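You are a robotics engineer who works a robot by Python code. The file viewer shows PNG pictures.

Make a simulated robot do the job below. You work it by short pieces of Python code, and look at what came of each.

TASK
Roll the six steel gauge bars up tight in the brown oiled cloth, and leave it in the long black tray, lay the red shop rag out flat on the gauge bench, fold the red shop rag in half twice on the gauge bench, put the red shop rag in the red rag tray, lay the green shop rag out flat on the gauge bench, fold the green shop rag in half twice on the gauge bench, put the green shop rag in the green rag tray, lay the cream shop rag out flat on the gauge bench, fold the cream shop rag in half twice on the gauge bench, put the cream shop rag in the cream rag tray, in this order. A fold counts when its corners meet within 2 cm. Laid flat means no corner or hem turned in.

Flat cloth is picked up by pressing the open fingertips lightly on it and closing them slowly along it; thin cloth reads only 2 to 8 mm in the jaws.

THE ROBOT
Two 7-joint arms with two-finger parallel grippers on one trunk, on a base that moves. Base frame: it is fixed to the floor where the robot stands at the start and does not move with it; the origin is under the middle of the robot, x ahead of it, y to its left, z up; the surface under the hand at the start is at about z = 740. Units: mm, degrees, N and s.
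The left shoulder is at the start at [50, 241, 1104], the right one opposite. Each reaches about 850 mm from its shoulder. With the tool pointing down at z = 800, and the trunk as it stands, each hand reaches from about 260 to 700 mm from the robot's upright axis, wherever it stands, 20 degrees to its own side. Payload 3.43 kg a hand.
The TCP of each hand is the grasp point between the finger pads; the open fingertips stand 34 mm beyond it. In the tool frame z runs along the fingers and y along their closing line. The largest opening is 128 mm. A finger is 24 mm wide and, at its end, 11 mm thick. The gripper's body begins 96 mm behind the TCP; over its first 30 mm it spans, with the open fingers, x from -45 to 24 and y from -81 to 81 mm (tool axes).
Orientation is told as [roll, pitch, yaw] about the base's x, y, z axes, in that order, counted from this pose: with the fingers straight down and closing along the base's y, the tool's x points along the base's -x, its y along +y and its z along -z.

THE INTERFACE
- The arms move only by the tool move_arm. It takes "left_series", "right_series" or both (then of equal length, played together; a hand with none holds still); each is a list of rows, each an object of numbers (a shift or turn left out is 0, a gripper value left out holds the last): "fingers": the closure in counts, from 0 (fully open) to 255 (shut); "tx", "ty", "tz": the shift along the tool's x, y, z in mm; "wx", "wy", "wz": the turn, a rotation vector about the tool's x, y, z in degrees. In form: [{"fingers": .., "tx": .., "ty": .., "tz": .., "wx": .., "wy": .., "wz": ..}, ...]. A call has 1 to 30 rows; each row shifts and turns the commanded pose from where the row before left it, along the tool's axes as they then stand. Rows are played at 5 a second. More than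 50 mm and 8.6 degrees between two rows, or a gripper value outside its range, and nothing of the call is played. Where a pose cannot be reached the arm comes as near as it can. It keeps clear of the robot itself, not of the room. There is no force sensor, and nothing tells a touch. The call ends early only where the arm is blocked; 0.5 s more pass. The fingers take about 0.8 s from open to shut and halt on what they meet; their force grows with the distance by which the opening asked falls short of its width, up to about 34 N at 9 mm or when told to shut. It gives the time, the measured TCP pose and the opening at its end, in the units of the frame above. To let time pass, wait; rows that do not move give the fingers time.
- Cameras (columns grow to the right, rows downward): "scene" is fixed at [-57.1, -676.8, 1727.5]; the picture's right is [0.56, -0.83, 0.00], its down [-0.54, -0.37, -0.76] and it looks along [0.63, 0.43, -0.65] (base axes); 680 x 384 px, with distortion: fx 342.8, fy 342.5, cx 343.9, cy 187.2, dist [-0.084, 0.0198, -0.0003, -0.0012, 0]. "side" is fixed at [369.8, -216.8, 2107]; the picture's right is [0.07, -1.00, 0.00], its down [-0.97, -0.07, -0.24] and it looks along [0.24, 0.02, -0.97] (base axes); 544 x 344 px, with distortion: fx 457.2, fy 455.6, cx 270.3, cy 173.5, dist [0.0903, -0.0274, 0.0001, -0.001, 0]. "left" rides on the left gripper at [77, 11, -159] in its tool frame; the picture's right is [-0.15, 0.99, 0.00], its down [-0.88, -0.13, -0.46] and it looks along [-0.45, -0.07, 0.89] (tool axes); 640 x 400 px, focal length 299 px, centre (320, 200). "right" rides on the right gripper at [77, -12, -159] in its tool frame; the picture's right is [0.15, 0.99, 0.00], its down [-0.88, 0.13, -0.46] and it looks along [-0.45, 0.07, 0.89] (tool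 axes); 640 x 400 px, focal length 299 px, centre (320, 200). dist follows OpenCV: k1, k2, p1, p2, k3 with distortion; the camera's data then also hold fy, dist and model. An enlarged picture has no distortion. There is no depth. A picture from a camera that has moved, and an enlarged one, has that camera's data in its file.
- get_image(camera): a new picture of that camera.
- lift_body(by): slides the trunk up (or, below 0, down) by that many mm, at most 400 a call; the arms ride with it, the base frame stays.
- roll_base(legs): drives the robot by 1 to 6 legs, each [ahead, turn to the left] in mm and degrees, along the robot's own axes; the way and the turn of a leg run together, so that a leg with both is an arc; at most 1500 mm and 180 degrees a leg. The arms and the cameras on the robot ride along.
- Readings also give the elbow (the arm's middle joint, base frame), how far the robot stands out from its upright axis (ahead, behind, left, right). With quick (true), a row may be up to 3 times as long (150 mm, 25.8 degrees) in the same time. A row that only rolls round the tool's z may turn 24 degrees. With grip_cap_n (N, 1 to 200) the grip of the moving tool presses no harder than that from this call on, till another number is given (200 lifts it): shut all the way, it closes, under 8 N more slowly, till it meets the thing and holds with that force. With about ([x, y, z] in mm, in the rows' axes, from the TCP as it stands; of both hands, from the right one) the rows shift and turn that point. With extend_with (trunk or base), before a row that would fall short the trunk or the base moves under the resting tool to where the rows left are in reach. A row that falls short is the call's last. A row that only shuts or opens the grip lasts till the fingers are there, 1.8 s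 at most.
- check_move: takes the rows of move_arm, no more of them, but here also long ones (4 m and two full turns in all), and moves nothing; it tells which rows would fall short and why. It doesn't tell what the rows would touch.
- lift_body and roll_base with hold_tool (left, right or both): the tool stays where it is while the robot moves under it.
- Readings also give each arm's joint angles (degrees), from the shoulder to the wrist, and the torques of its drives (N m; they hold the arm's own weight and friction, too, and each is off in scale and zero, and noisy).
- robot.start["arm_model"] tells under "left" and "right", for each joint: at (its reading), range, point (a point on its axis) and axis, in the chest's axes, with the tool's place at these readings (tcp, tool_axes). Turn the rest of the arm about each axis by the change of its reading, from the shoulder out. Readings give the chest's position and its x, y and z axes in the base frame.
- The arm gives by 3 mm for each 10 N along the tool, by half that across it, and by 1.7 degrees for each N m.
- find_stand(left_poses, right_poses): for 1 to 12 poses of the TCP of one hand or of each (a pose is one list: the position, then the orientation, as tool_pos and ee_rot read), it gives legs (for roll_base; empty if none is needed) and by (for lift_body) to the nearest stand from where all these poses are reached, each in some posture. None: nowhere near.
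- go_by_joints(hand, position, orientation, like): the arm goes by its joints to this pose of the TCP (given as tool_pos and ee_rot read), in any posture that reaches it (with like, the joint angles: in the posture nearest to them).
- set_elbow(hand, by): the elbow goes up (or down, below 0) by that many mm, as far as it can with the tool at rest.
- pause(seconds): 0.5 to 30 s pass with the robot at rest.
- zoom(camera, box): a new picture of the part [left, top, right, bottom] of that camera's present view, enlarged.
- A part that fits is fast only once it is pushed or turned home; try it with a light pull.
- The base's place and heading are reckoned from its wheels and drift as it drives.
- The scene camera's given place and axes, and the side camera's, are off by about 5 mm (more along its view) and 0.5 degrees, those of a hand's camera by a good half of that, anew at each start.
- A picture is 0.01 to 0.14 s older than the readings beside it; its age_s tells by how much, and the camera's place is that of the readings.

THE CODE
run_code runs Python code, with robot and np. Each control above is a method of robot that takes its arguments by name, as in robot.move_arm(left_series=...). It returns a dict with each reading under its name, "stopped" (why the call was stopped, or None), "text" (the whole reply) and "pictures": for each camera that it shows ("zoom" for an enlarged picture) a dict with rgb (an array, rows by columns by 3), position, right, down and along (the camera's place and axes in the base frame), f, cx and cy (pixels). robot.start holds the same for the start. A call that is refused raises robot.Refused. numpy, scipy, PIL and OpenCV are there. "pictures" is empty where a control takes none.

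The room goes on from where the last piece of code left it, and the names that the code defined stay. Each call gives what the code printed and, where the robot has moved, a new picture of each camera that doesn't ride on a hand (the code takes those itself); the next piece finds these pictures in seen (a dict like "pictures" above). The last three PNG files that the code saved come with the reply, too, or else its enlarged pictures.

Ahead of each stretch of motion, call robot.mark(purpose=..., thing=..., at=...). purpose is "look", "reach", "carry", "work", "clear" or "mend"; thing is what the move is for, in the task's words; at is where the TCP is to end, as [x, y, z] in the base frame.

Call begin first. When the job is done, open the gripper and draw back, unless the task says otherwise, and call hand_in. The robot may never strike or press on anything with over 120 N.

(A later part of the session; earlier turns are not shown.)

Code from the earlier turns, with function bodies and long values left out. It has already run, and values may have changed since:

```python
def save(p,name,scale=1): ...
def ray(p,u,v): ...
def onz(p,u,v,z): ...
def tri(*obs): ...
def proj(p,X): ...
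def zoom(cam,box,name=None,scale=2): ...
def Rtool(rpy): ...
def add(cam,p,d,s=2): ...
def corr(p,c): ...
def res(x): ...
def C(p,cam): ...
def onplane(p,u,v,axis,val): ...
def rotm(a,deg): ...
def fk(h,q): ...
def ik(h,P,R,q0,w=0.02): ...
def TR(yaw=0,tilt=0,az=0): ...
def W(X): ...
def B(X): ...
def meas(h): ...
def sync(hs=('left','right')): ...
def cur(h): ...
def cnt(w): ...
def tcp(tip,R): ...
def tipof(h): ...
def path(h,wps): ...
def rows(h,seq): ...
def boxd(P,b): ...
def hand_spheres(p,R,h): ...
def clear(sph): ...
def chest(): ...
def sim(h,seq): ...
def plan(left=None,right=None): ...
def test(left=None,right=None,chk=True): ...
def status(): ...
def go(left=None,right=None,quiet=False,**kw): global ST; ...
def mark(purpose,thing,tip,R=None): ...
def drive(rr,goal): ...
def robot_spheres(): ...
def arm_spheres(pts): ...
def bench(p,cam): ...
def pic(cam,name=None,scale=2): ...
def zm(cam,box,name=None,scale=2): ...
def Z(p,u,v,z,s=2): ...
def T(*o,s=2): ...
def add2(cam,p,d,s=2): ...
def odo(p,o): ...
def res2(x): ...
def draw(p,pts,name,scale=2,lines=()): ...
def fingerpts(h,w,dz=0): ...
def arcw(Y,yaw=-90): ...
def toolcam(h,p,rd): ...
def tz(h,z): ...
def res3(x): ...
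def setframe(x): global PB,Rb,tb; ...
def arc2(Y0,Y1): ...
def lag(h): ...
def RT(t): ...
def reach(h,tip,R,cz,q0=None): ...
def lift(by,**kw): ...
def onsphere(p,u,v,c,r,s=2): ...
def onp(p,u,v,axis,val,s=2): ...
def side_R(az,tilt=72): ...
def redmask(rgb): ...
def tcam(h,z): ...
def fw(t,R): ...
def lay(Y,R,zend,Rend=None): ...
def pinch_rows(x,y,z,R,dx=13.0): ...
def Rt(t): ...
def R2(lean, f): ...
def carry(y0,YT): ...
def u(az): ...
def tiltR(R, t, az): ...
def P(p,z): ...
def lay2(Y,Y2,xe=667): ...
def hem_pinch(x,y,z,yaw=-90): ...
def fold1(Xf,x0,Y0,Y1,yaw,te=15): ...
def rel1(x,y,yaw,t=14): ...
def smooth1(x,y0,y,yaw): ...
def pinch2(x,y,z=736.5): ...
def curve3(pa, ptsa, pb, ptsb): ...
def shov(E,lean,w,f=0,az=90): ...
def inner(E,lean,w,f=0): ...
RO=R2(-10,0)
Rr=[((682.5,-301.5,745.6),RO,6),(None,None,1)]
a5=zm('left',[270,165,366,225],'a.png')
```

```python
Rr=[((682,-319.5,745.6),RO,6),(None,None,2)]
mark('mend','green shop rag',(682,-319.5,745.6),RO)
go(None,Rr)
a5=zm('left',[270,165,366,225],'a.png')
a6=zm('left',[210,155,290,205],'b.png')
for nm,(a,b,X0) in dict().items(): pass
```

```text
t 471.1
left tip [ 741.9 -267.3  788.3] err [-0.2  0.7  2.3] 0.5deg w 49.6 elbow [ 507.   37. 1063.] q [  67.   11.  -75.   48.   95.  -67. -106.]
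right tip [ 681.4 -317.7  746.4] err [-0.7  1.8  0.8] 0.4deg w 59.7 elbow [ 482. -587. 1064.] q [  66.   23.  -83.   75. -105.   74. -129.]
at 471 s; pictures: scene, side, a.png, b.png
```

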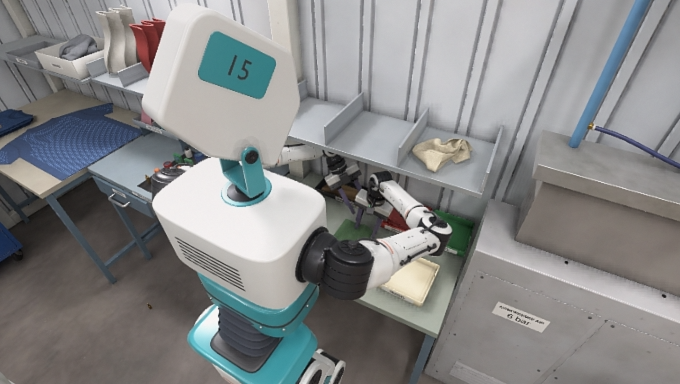

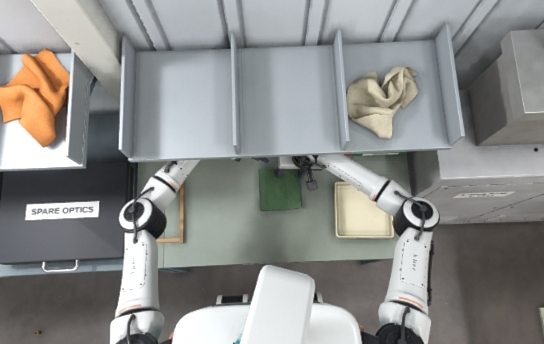

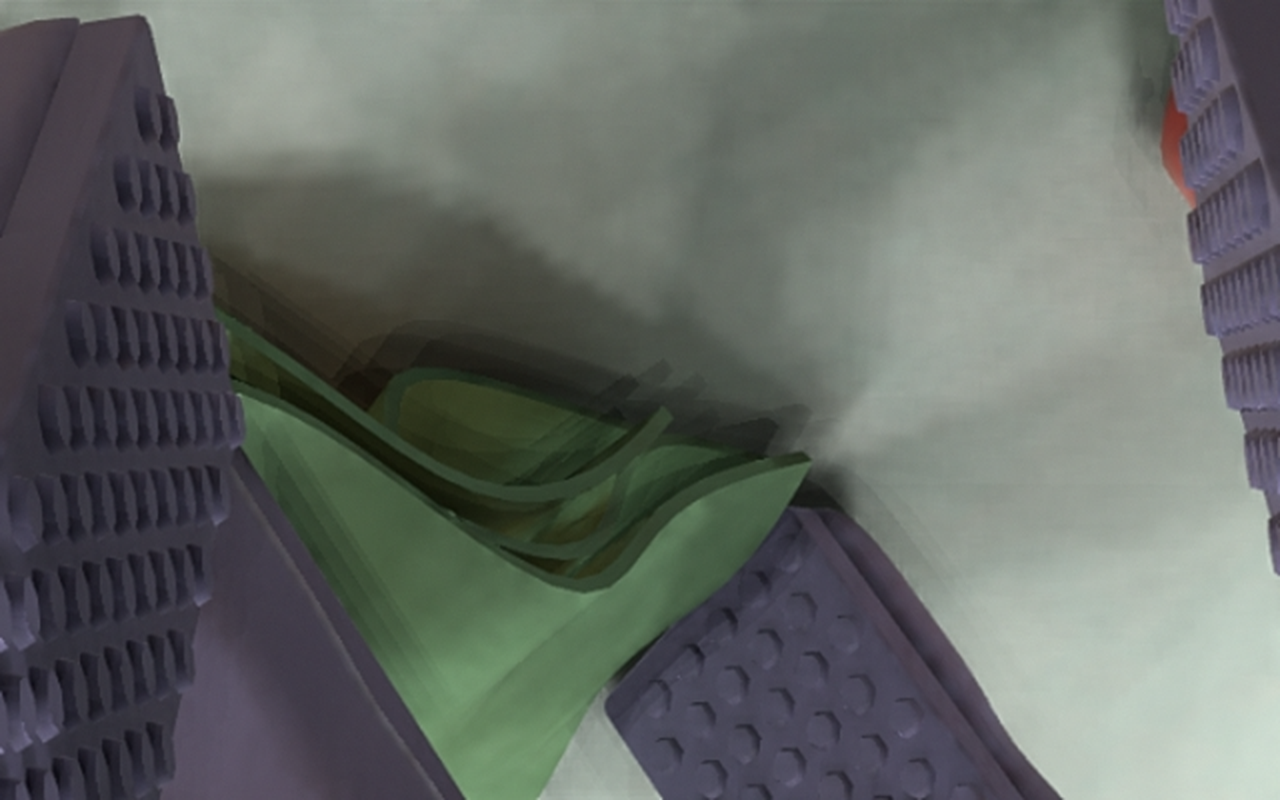

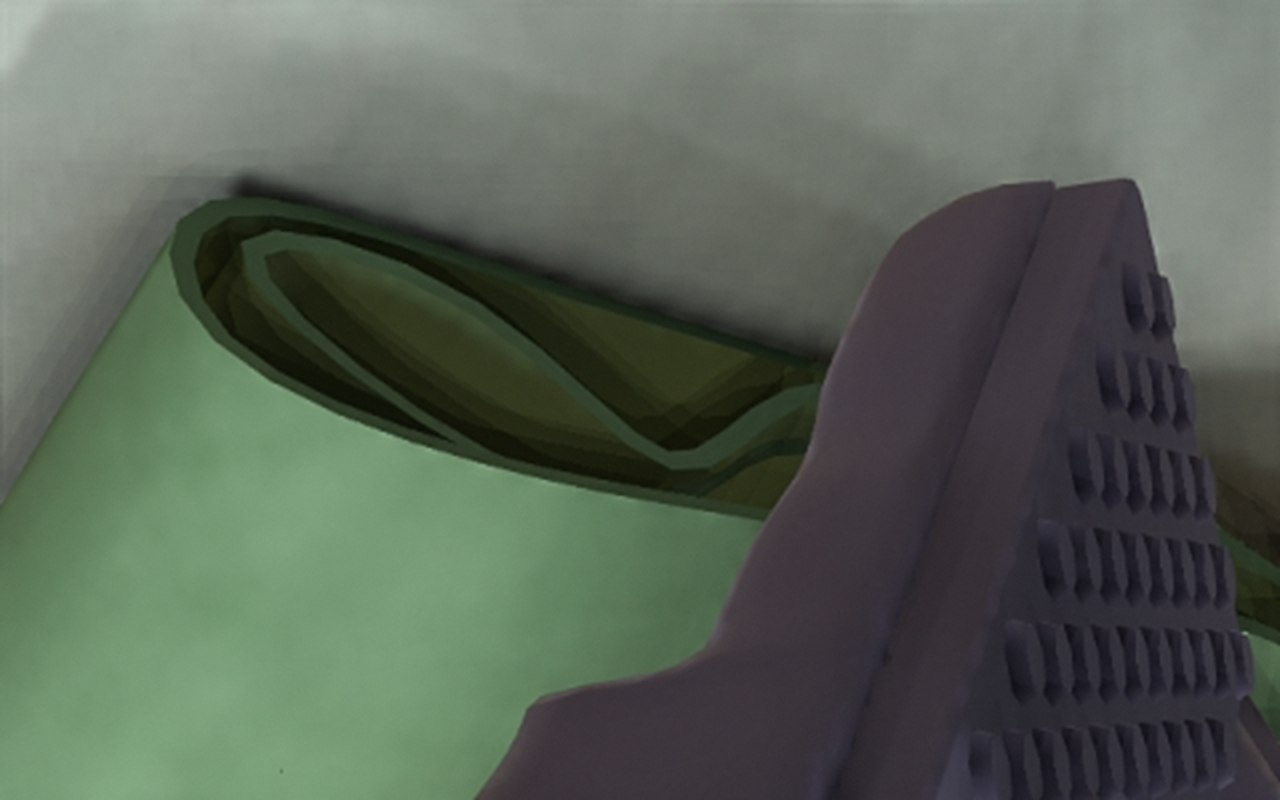

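```python
a7=zm('left',[294,186,340,215],'a.png')
a2=zm('scene',[355,222,379,246],'b.png')
b2=zm('right',[230,120,350,195],'c.png')
```

```text
at 471 s; pictures: a.png, b.png, c.png
```

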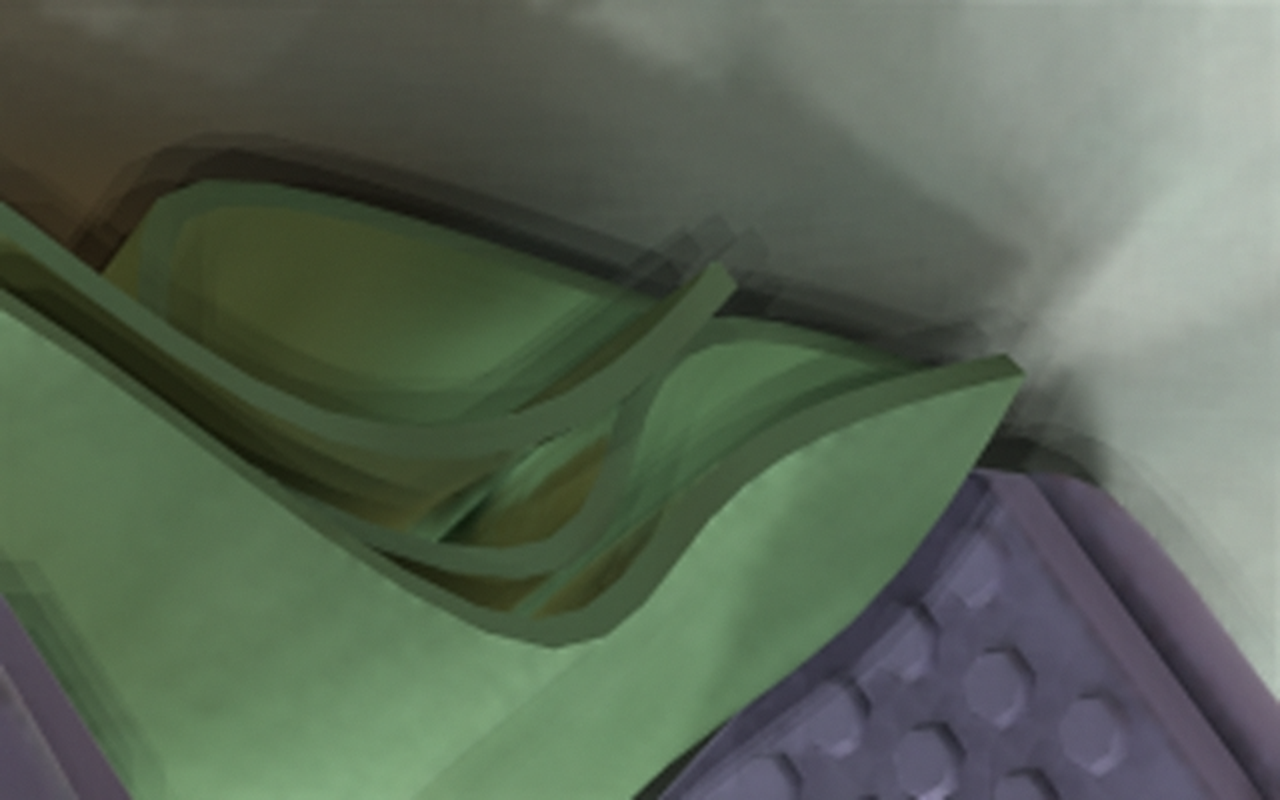

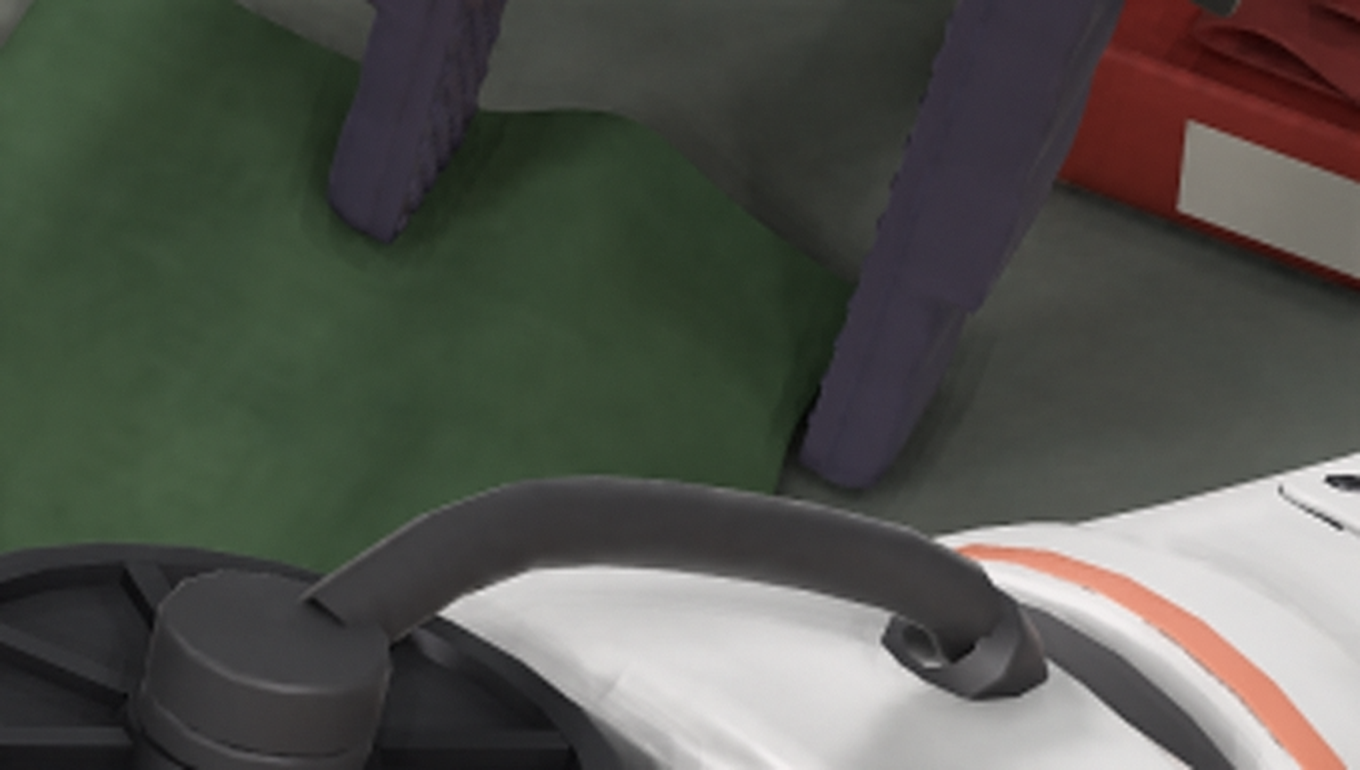

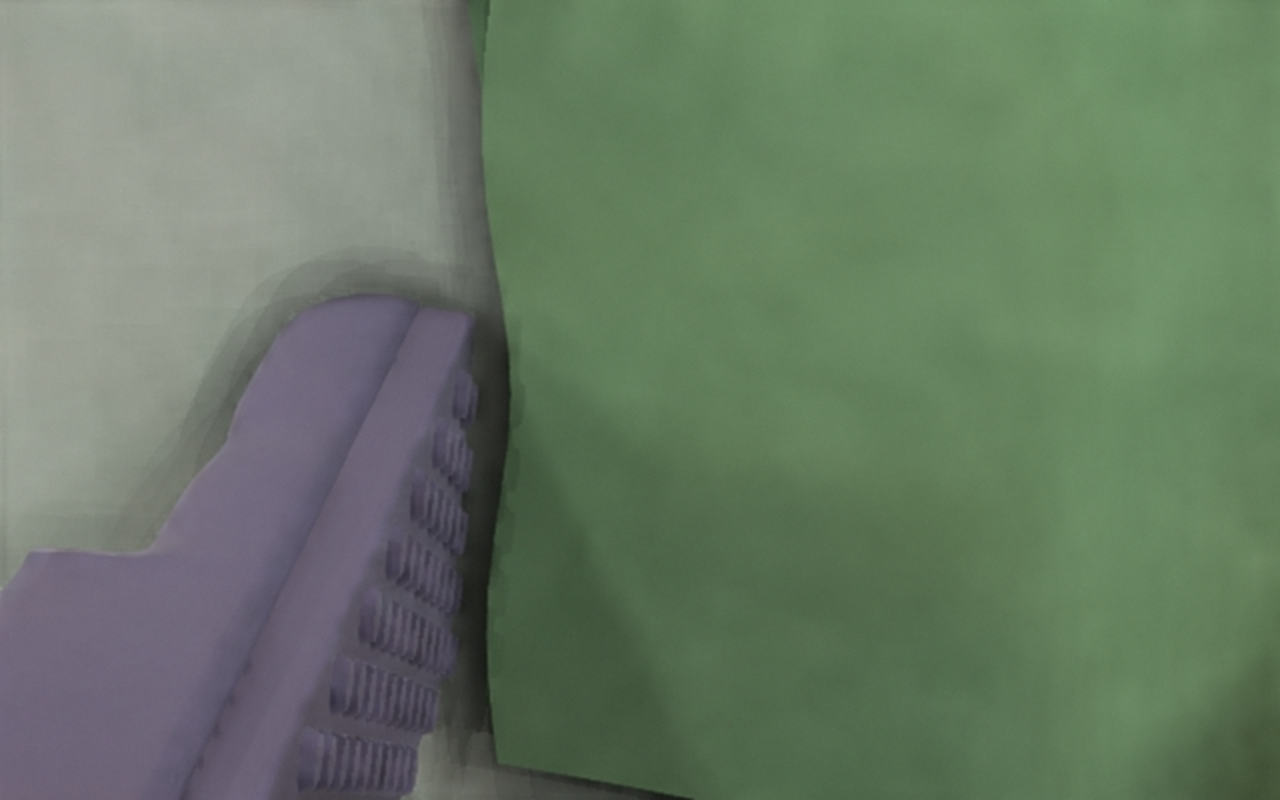

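```python
def prof(p,pts,X0):
    Q=np.array([onp(p,a,b,0,X0) for a,b in pts]);print(Q[:,1:].round(1).tolist(),'slack %.1f'%(np.linalg.norm(np.diff(Q,axis=0),axis=1).sum()-abs(Q[0,1]-Q[-1,1])))
prof(a7,[(925,378),(830,345),(750,328),(690,340),(650,380),(625,430),(605,490),(560,552),(480,562),(370,537),(280,485)],694)
prof(a7,[(730,275),(680,335),(600,395),(500,440),(400,445),(280,405),(140,320),(0,222)],698.5)
prof(a7,[(1015,365),(900,392),(780,440),(700,510),(640,590),(570,630),(490,612),(300,500),(0,305)],698)
prof(a7,[(600,290),(400,225),(240,193),(175,205),(150,260),(150,300)],694)
print(T((a7,1022,372),(b2,497,762)))
```

```text
[[-346.4, 742.5], [-341.3, 742.2], [-336.8, 742.7], [-332.5, 744.6], [-328.7, 747.8], [-325.5, 751.2], [-322.4, 755.1], [-317.9, 759.3], [-313.1, 761.0], [-308.0, 761.2], [-304.7, 759.7]] slack 7.2
[[-329.4, 746.7], [-324.3, 751.3], [-317.6, 756.2], [-310.7, 760.3], [-305.2, 762.1], [-300.0, 761.8], [-295.2, 759.4], [-290.7, 756.3]] slack 6.3
[[-345.5, 746.0], [-336.8, 749.9], [-327.6, 755.0], [-320.5, 760.4], [-314.7, 765.7], [-309.7, 768.8], [-306.0, 769.0], [-299.3, 765.8], [-289.4, 759.9]] slack 9.2
[[-328.7, 743.2], [-318.8, 742.9], [-310.7, 743.9], [-306.8, 745.8], [-303.9, 749.3], [-302.8, 751.6]] slack 3.6
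(array([ 698.6, -344.6,  747.2]), array([0., 0.]))
at 471 s; pictures: none, as the robot has not moved
```

```python
print('finger far pad corner by left cam',Z(a7,985,472,741.5).round(1),'by kinematics X',681.4+12,'Y',-317.7-29.4)
print(cur('right')[0])
Rr=[(None,None,1,63),(*inner((674.5,-281,750.3),-8.5,68),4,[65,67,68,68]),(*inner((674.5,-281,764),-8.5,68),2),((700,-318,778),R2(-2,4),3,30)]
test(None,Rr,chk=False)
mark('mend','green shop rag',(700,-318,778),R2(-2,4))
go(None,Rr)
a5=zm('left',[270,165,366,225],'a.png')
a6=zm('left',[210,155,290,205],'b.png')
b2=zm('right',[220,110,420,235],'c.png')
```

```text
finger far pad corner by left cam [ 690.1 -354.   741.5] by kinematics X 693.4 Y -347.09999999999997
[ 682.  -325.4  779.1]
 sim right ik err 0.0 clearance (2, 'shelf', 26, 9) q end [  71.   19.  -85.   75. -109.   80. -124.] j4 75.0 78.0 |j6| 80.0 |j7| 130.0
  right 10 rows, max step 13.2 mm 2.5 deg
  hand-hand gap (31, 9)
t 473.6
left tip [ 742.  -267.6  788.1] err [-0.1  0.4  2.1] 0.5deg w 49.6 elbow [ 507.   37. 1063.] q [  67.   10.  -75.   48.   95.  -67. -106.]
right tip [ 698.9 -318.4  778.5] err [-0.9 -0.5  0.6] 0.5deg w 30.9 elbow [ 499. -562. 1084.] q [  71.   19.  -85.   75. -109.   80. -124.]
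at 474 s; pictures: scene, side, a.png, b.png, c.png
```

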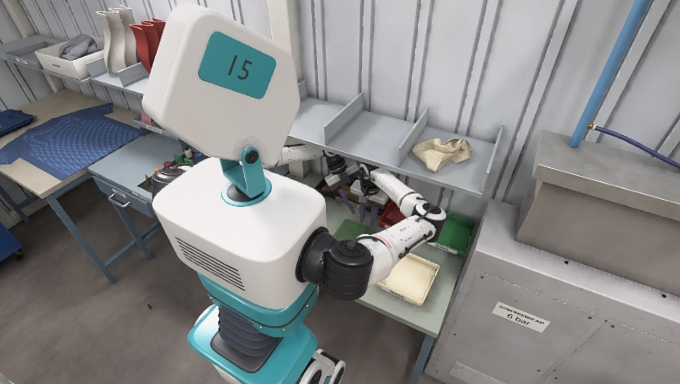

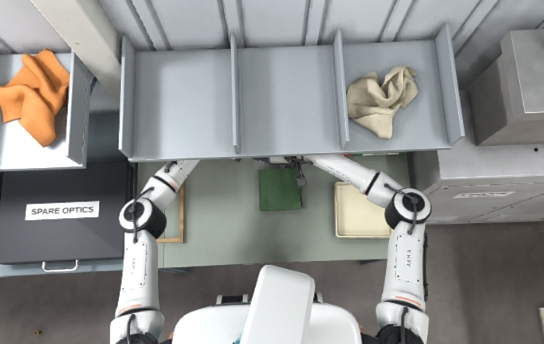

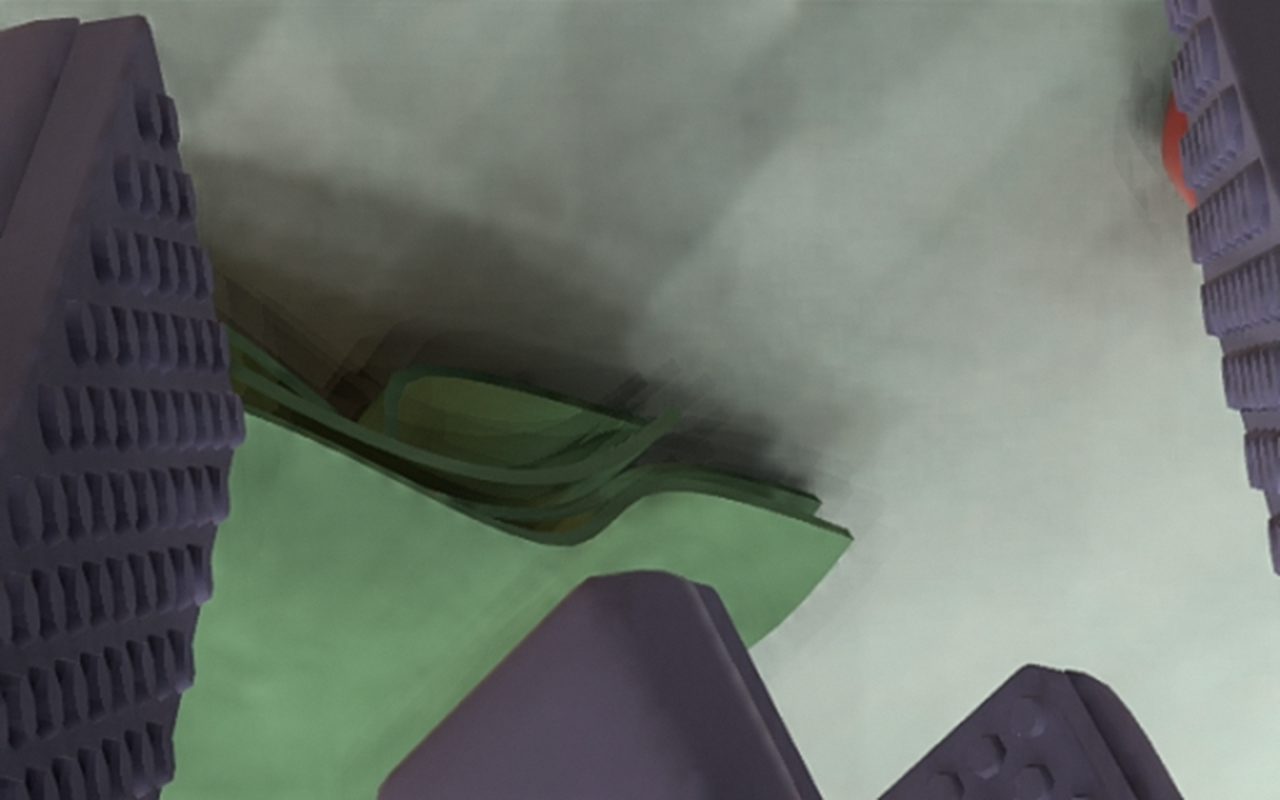

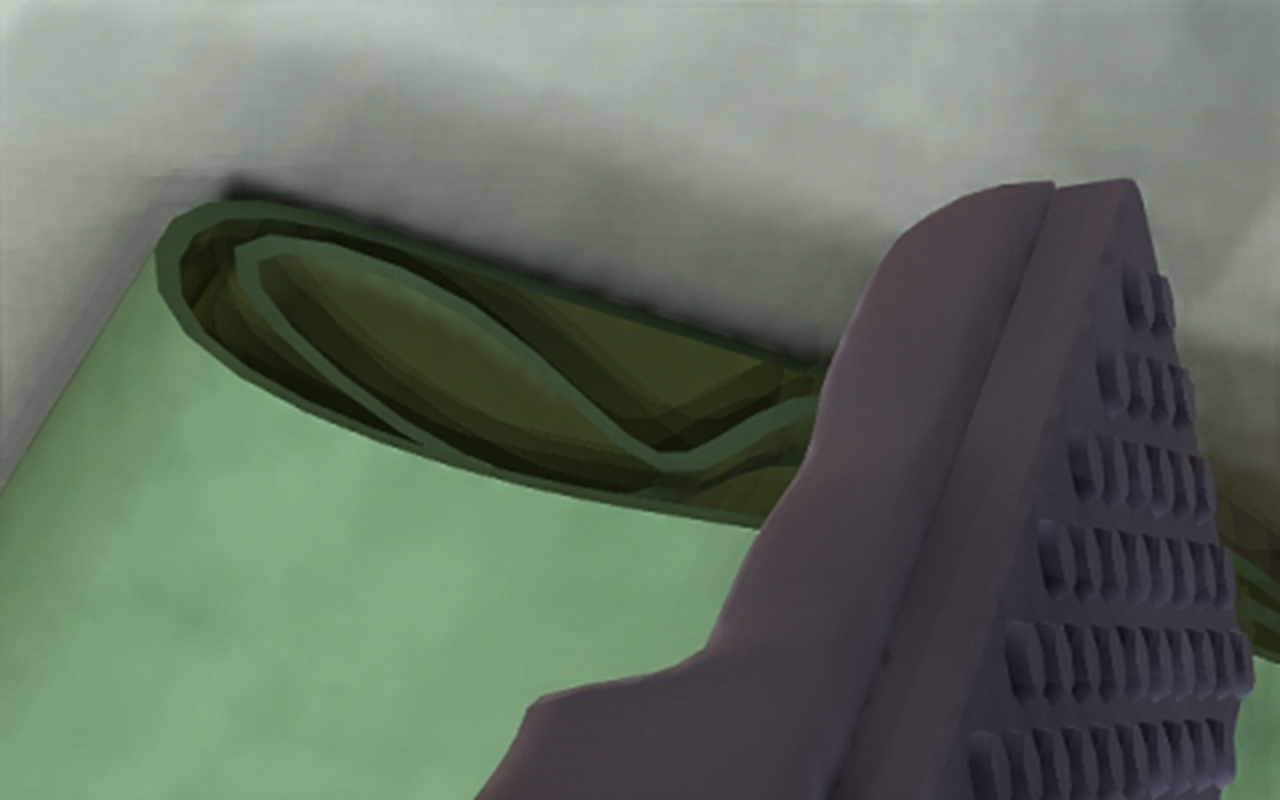

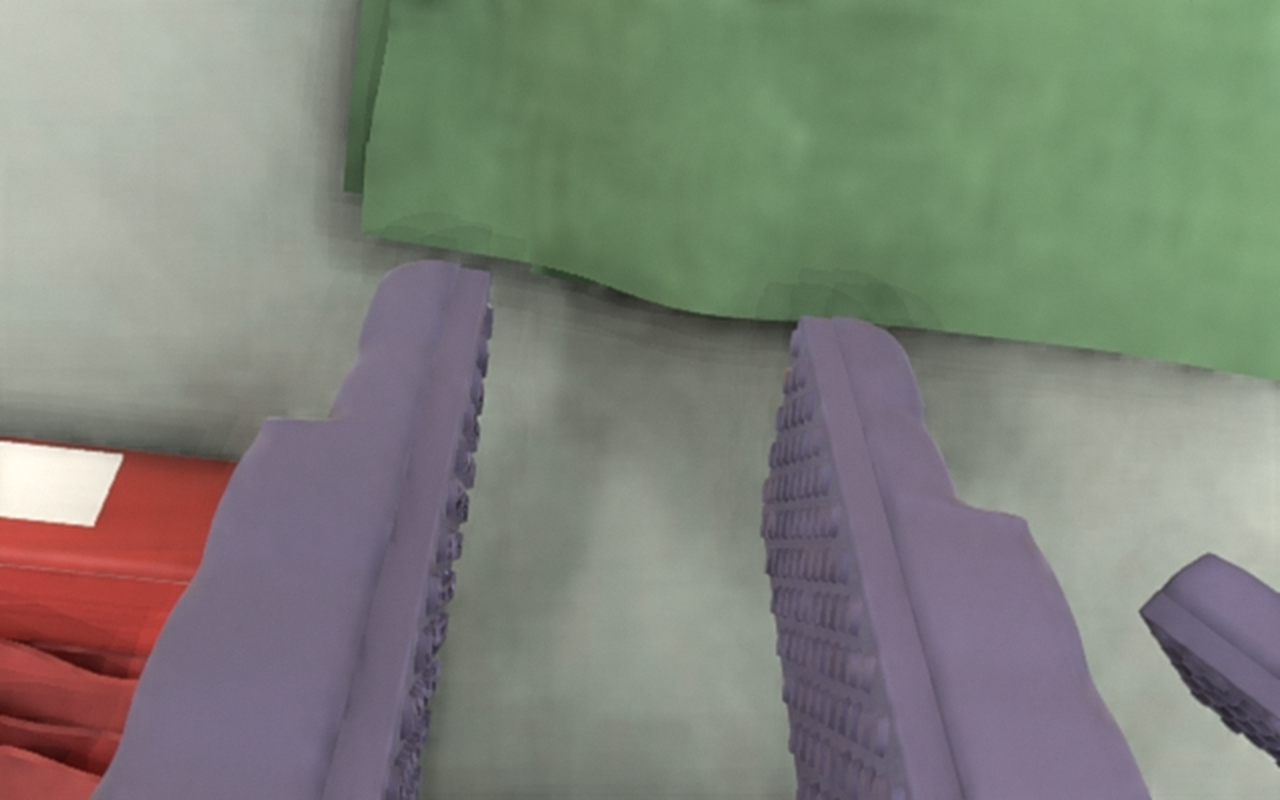

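```python
a7=zm('left',[294,186,340,215],'a.png')
b3=zm('right',[265,130,335,174],'b.png')
print('c2',T((a5,678,412),(b2,532,272)))
print('c3',T((a5,820,503),(b2,344,190)))
print('c4',T((a5,853,538),(b2,362,233)))
print('right finger pad corner near, by right cam',Z(b2,491,273,779).round(1),Z(b2,800,318,780).round(1))
print('far pad corner by left cam',Z(a5,1030,665,777.2).round(1))
```

```text
c2 (array([ 700.2, -328.5,  748.3]), array([0.3, 0.3]))
c3 (array([ 694.1, -351.6,  745.2]), array([0.2, 0.2]))
c4 (array([ 696.5, -348.7,  752.2]), array([0.2, 0.2]))
right finger pad corner near, by right cam [ 688.6 -333.5  779. ] [ 689.  -301.2  780. ]
far pad corner by left cam [ 707.3 -340.8  777.2]
at 474 s; pictures: a.png, b.png
```

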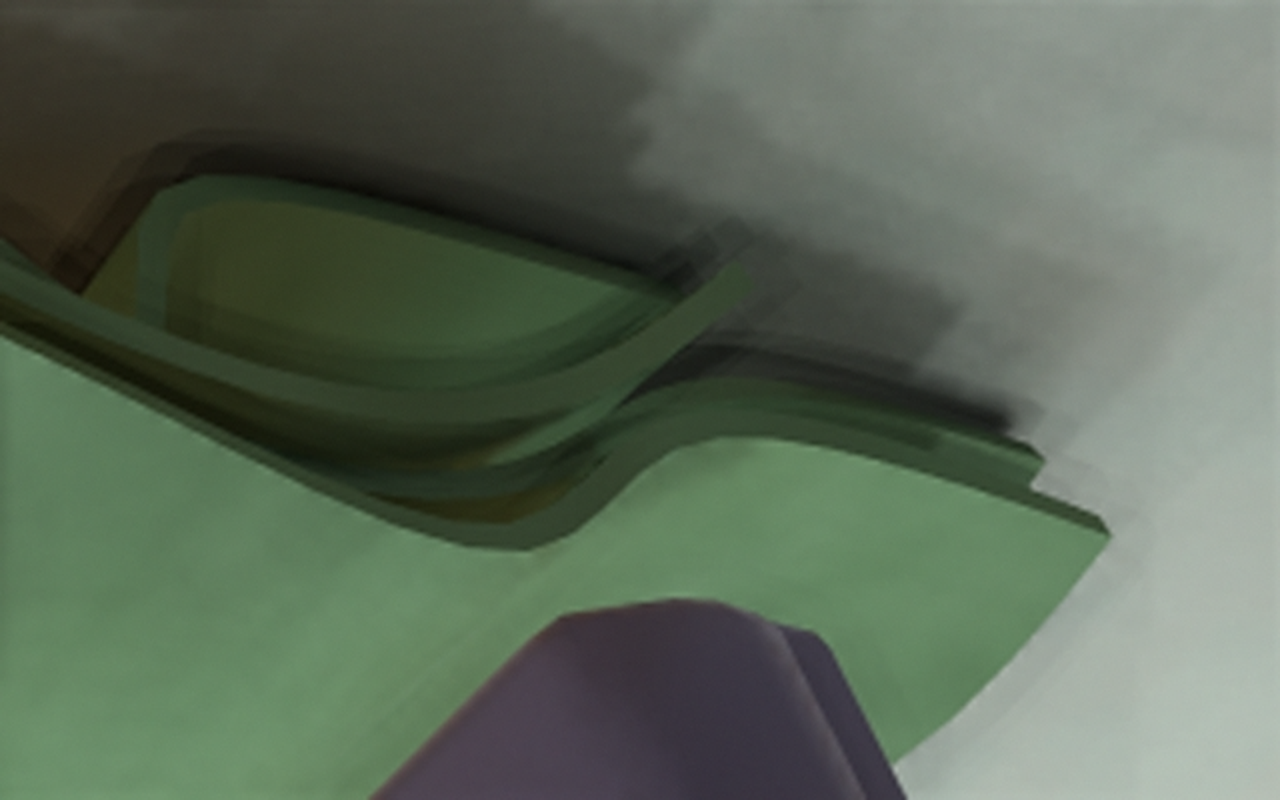

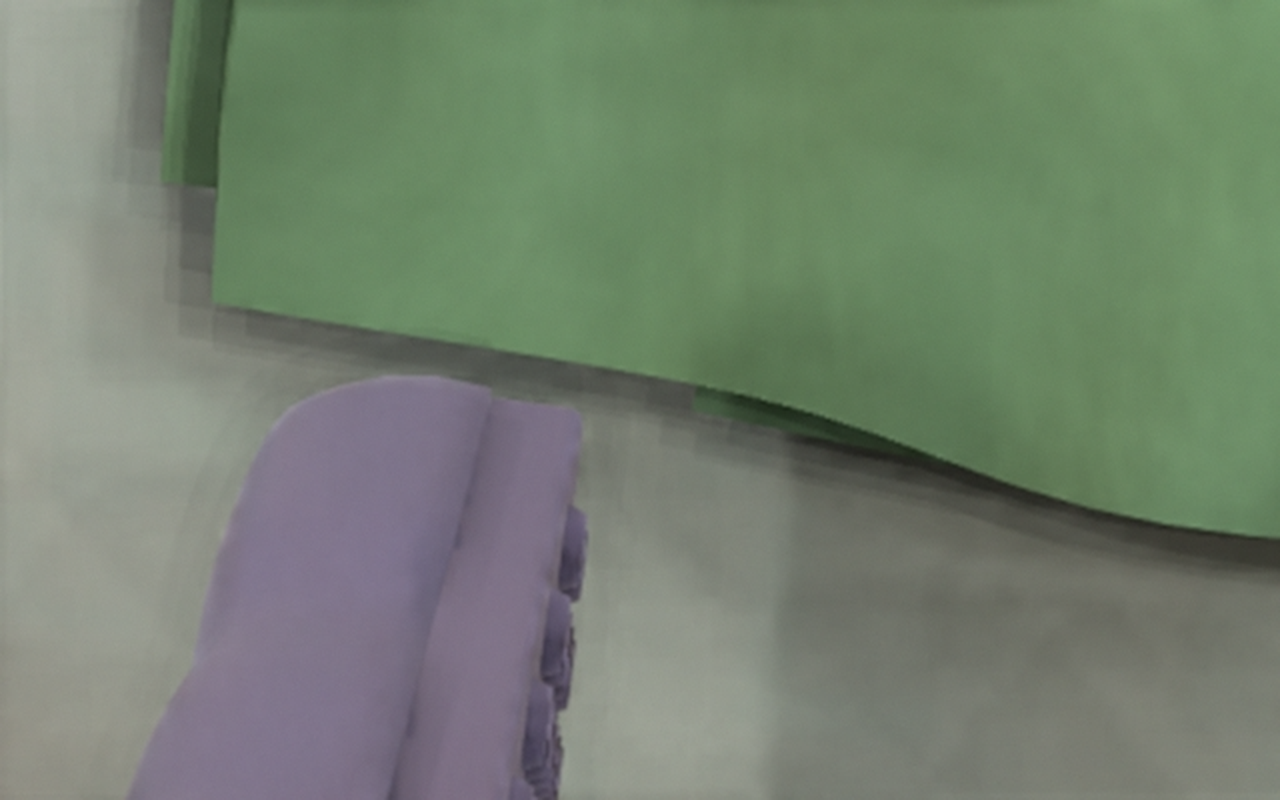

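```python
RS=R2(0,6)
Rr=[((707.5,-325.5,763),RS,4,0),((707.5,-326.5,752),RS,2),((708,-328,739.8),RS,4),(None,None,1)]
test(None,Rr,chk=False)
mark('mend','green shop rag',(708,-328,739.8),RS)
go(None,Rr)
a5=zm('left',[270,165,366,225],'a.png')
b3=zm('right',[270,120,370,183],'b.png')
```

```text
sim right ik err 0.0 clearance (4, 'shelf', 26, 0) q end [  68.   18.  -88.   72. -113.   76. -124.] j4 72.0 75.0 |j6| 80.0 |j7| 124.0
  right 11 rows, max step 5.7 mm 0.7 deg
  hand-hand gap (32, 0)
t 475.9
left tip [ 741.6 -267.3  788.4] err [-0.5  0.6  2.4] 0.4deg w 49.6 elbow [ 507.   37. 1063.] q [  67.   10.  -75.   48.   95.  -67. -106.]
right tip [ 708.8 -326.   745.3] err [0.7 2.  5.5] 0.1deg w 0.0 elbow [ 495. -558. 1071.] q [  69.   18.  -88.   72. -113.   76. -124.]
at 476 s; pictures: scene, side, a.png, b.png
```

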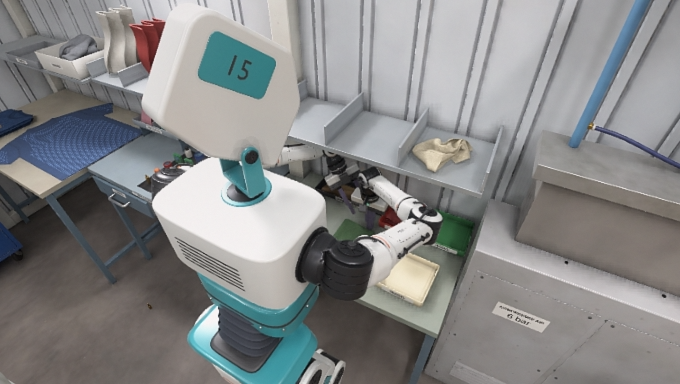

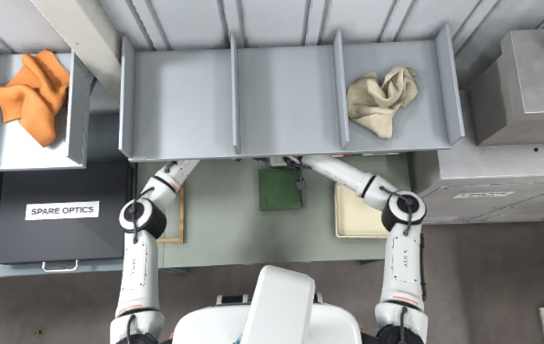

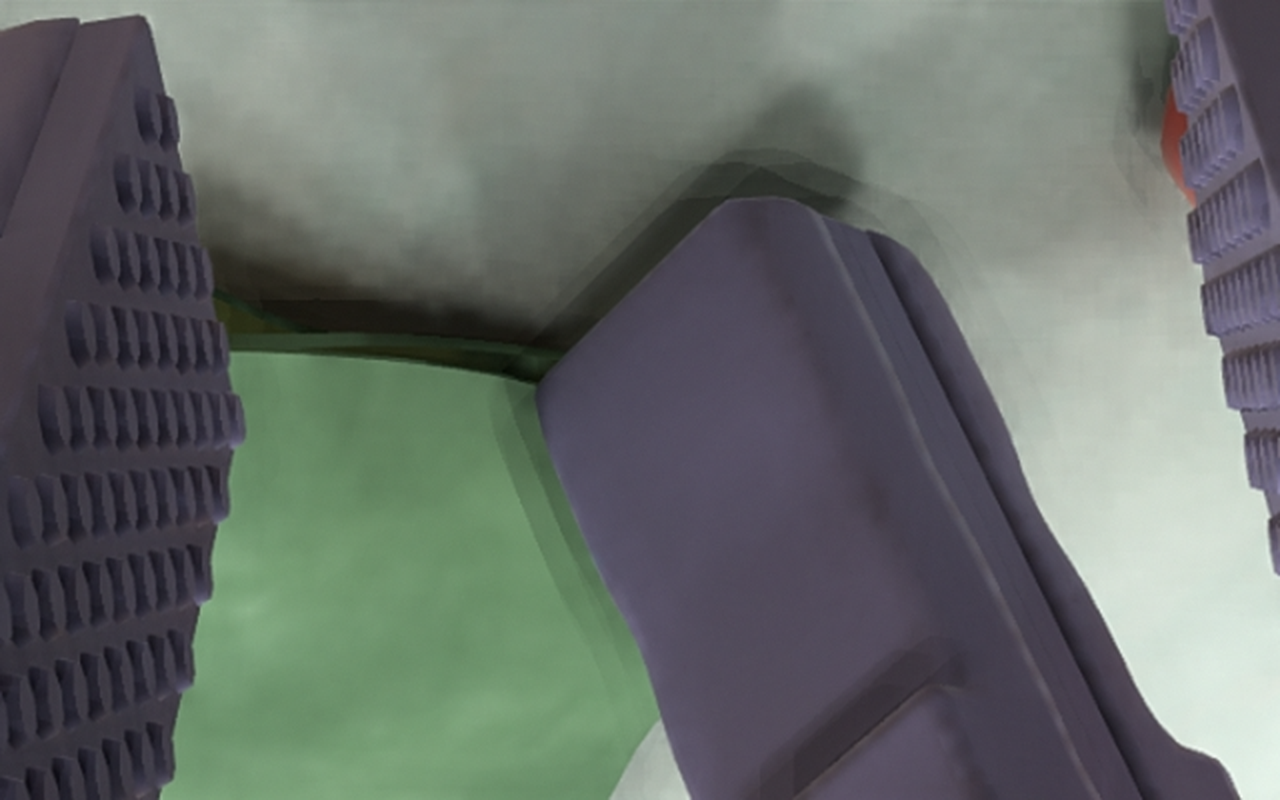

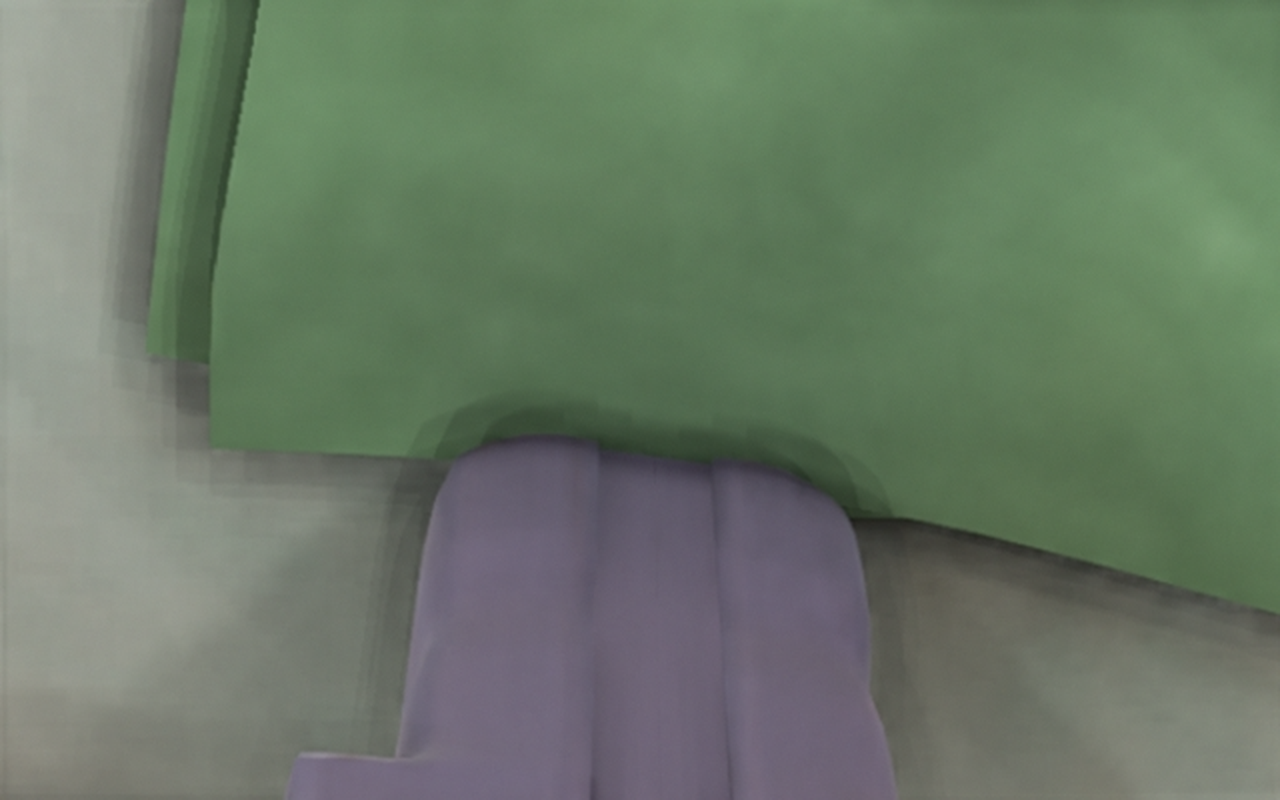

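```python
print('c3',Z(b3,148,353,745).round(1),'c4',Z(b3,211,447,749).round(1))
Rr=[((711,-335,741.2),RS,4),(None,None,1)]
mark('mend','green shop rag',(711,-335,741.2),RS)
go(None,Rr)
a5=zm('left',[270,165,366,225],'a.png')
b3=zm('right',[270,120,370,183],'b.png')
a6=zm('left',[210,155,290,205],'c.png')
```

```text
c3 [ 695.9 -353.4  745. ] c4 [ 698.8 -349.4  749. ]
t 477.0
left tip [ 741.7 -267.5  788.3] err [-0.3  0.4  2.3] 0.4deg w 49.6 elbow [ 507.   37. 1063.] q [  67.   10.  -75.   48.   95.  -67. -106.]
right tip [ 710.3 -333.4  743.2] err [-0.7  1.6  2. ] 0.0deg w 0.0 elbow [ 498. -561. 1075.] q [  69.   18.  -88.   72. -113.   76. -124.]
at 477 s; pictures: scene, side, a.png, b.png, c.png
```

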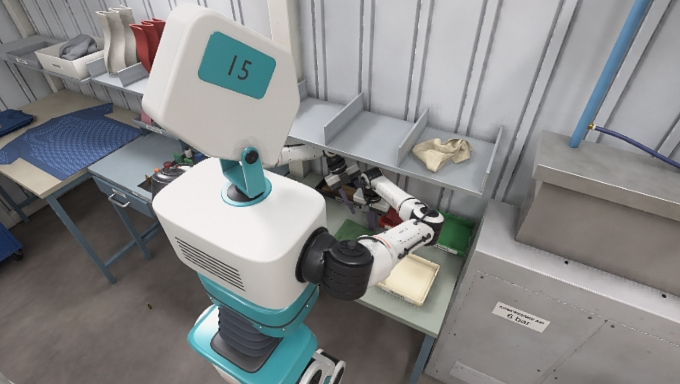

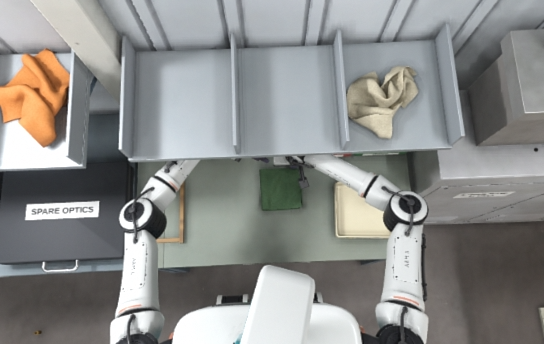

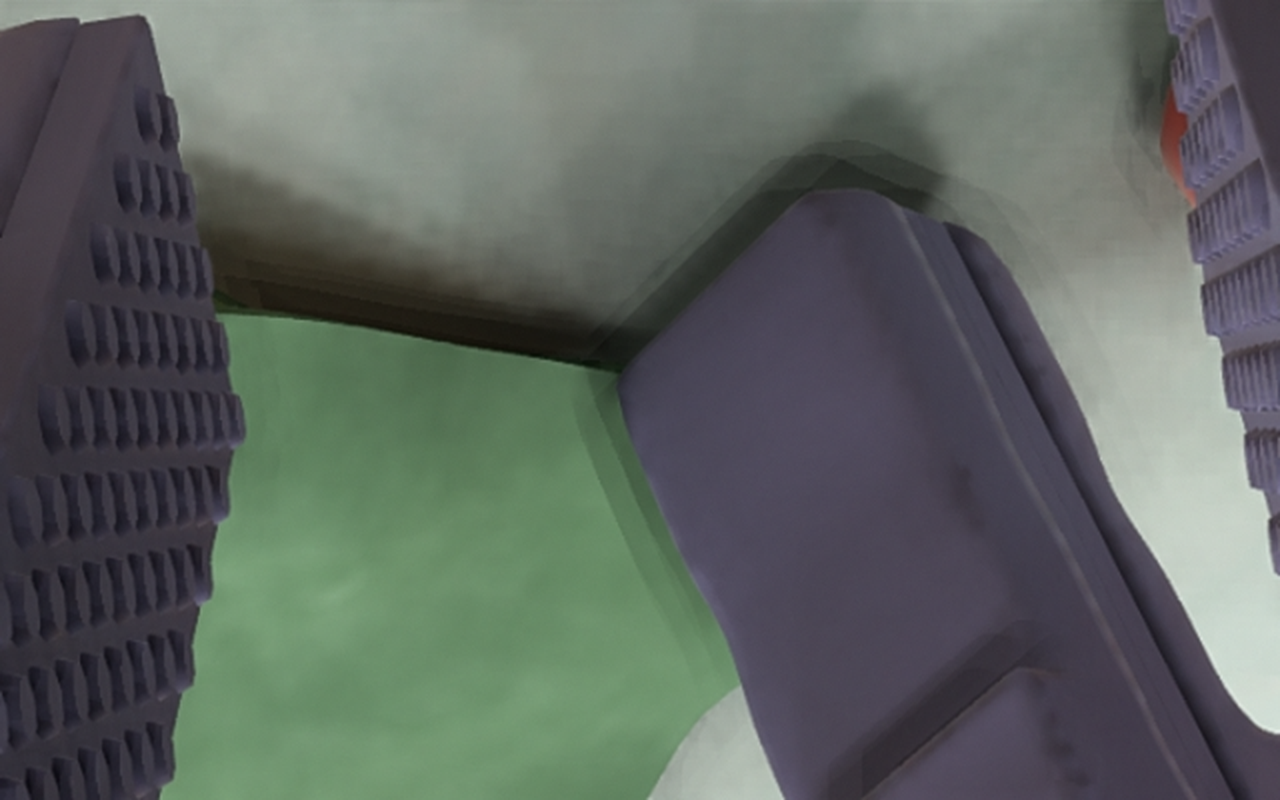

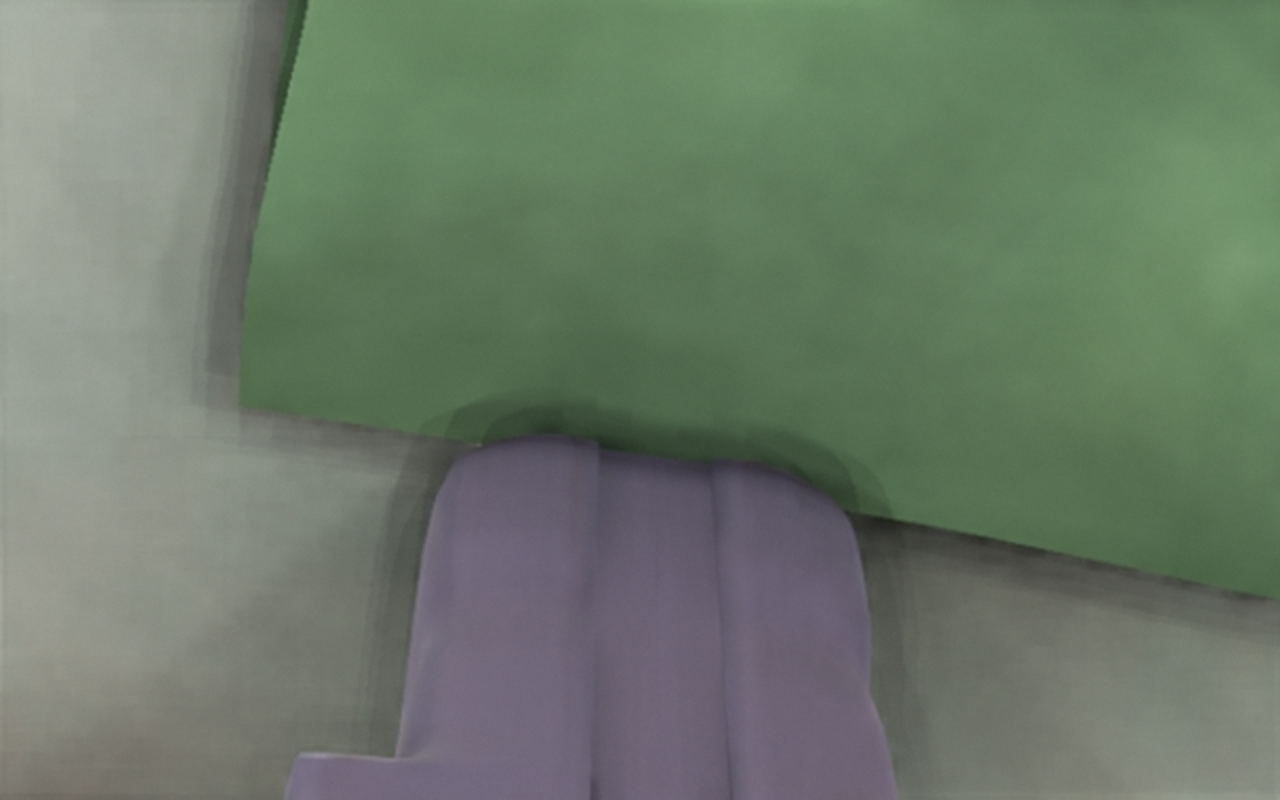

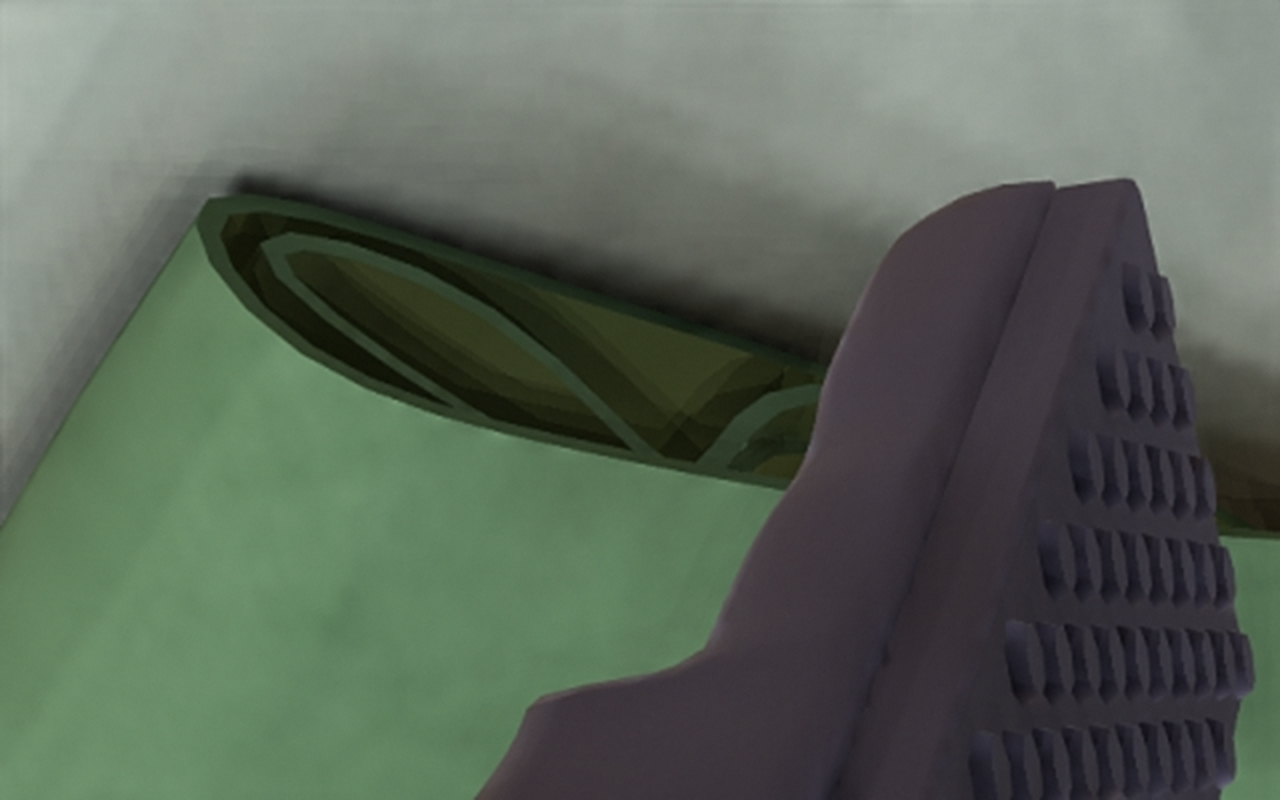

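```python
RL=TR(-90,25,-90)
Rr=[((711,-335,756),RS,2),((670,-392,778),R2(-8,3),4,20)]
L=[(None,None,2),((700,-266,784),TR(-118,29,-93),3,75),((644,-268,772),TR(-94,25,-91),4,98),((638,-270,757),RL,2),((638,-270,745.3),RL,3),(None,None,1)]
test(L,Rr,chk=False)
mark('mend','green shop rag',(638,-270,745.3),RL)
go(L,Rr)
a1=zm('side',[255,160,315,215],'a.png')
b2=zm('right',[300,60,520,260],'b.png')
a3=zm('left',[170,60,450,270],'c.png')
```

```text
sim left ik err 0.0 clearance (18, 'shelf', 24, 0) q end [ 61.  22. -83.  82.  77. -61. -33.] j4 48.0 84.0 |j6| 67.0 |j7| 106.0
 sim right ik err 0.0 clearance (11, 'shelf', 27, 4) q end [  68.   37.  -83.   89. -105.   75. -129.] j4 72.0 89.0 |j6| 77.0 |j7| 129.0
  left 15 rows, max step 17.4 mm 6.0 deg
  right 15 rows, max step 25.1 mm 2.1 deg
  hand-hand gap (50, 1)
t 480.1
left tip [ 638.1 -270.   748.2] err [-0.1 -0.   2.9] 0.4deg w 97.5 elbow [ 482.   96. 1047.] q [ 62.  22. -84.  83.  78. -60. -33.]
right tip [ 668.2 -390.6  779.2] err [-1.8  1.4  1.2] 0.3deg w 20.2 elbow [ 459. -651. 1088.] q [  68.   37.  -83.   90. -105.   76. -128.]
at 480 s; pictures: scene, side, a.png, b.png, c.png
```

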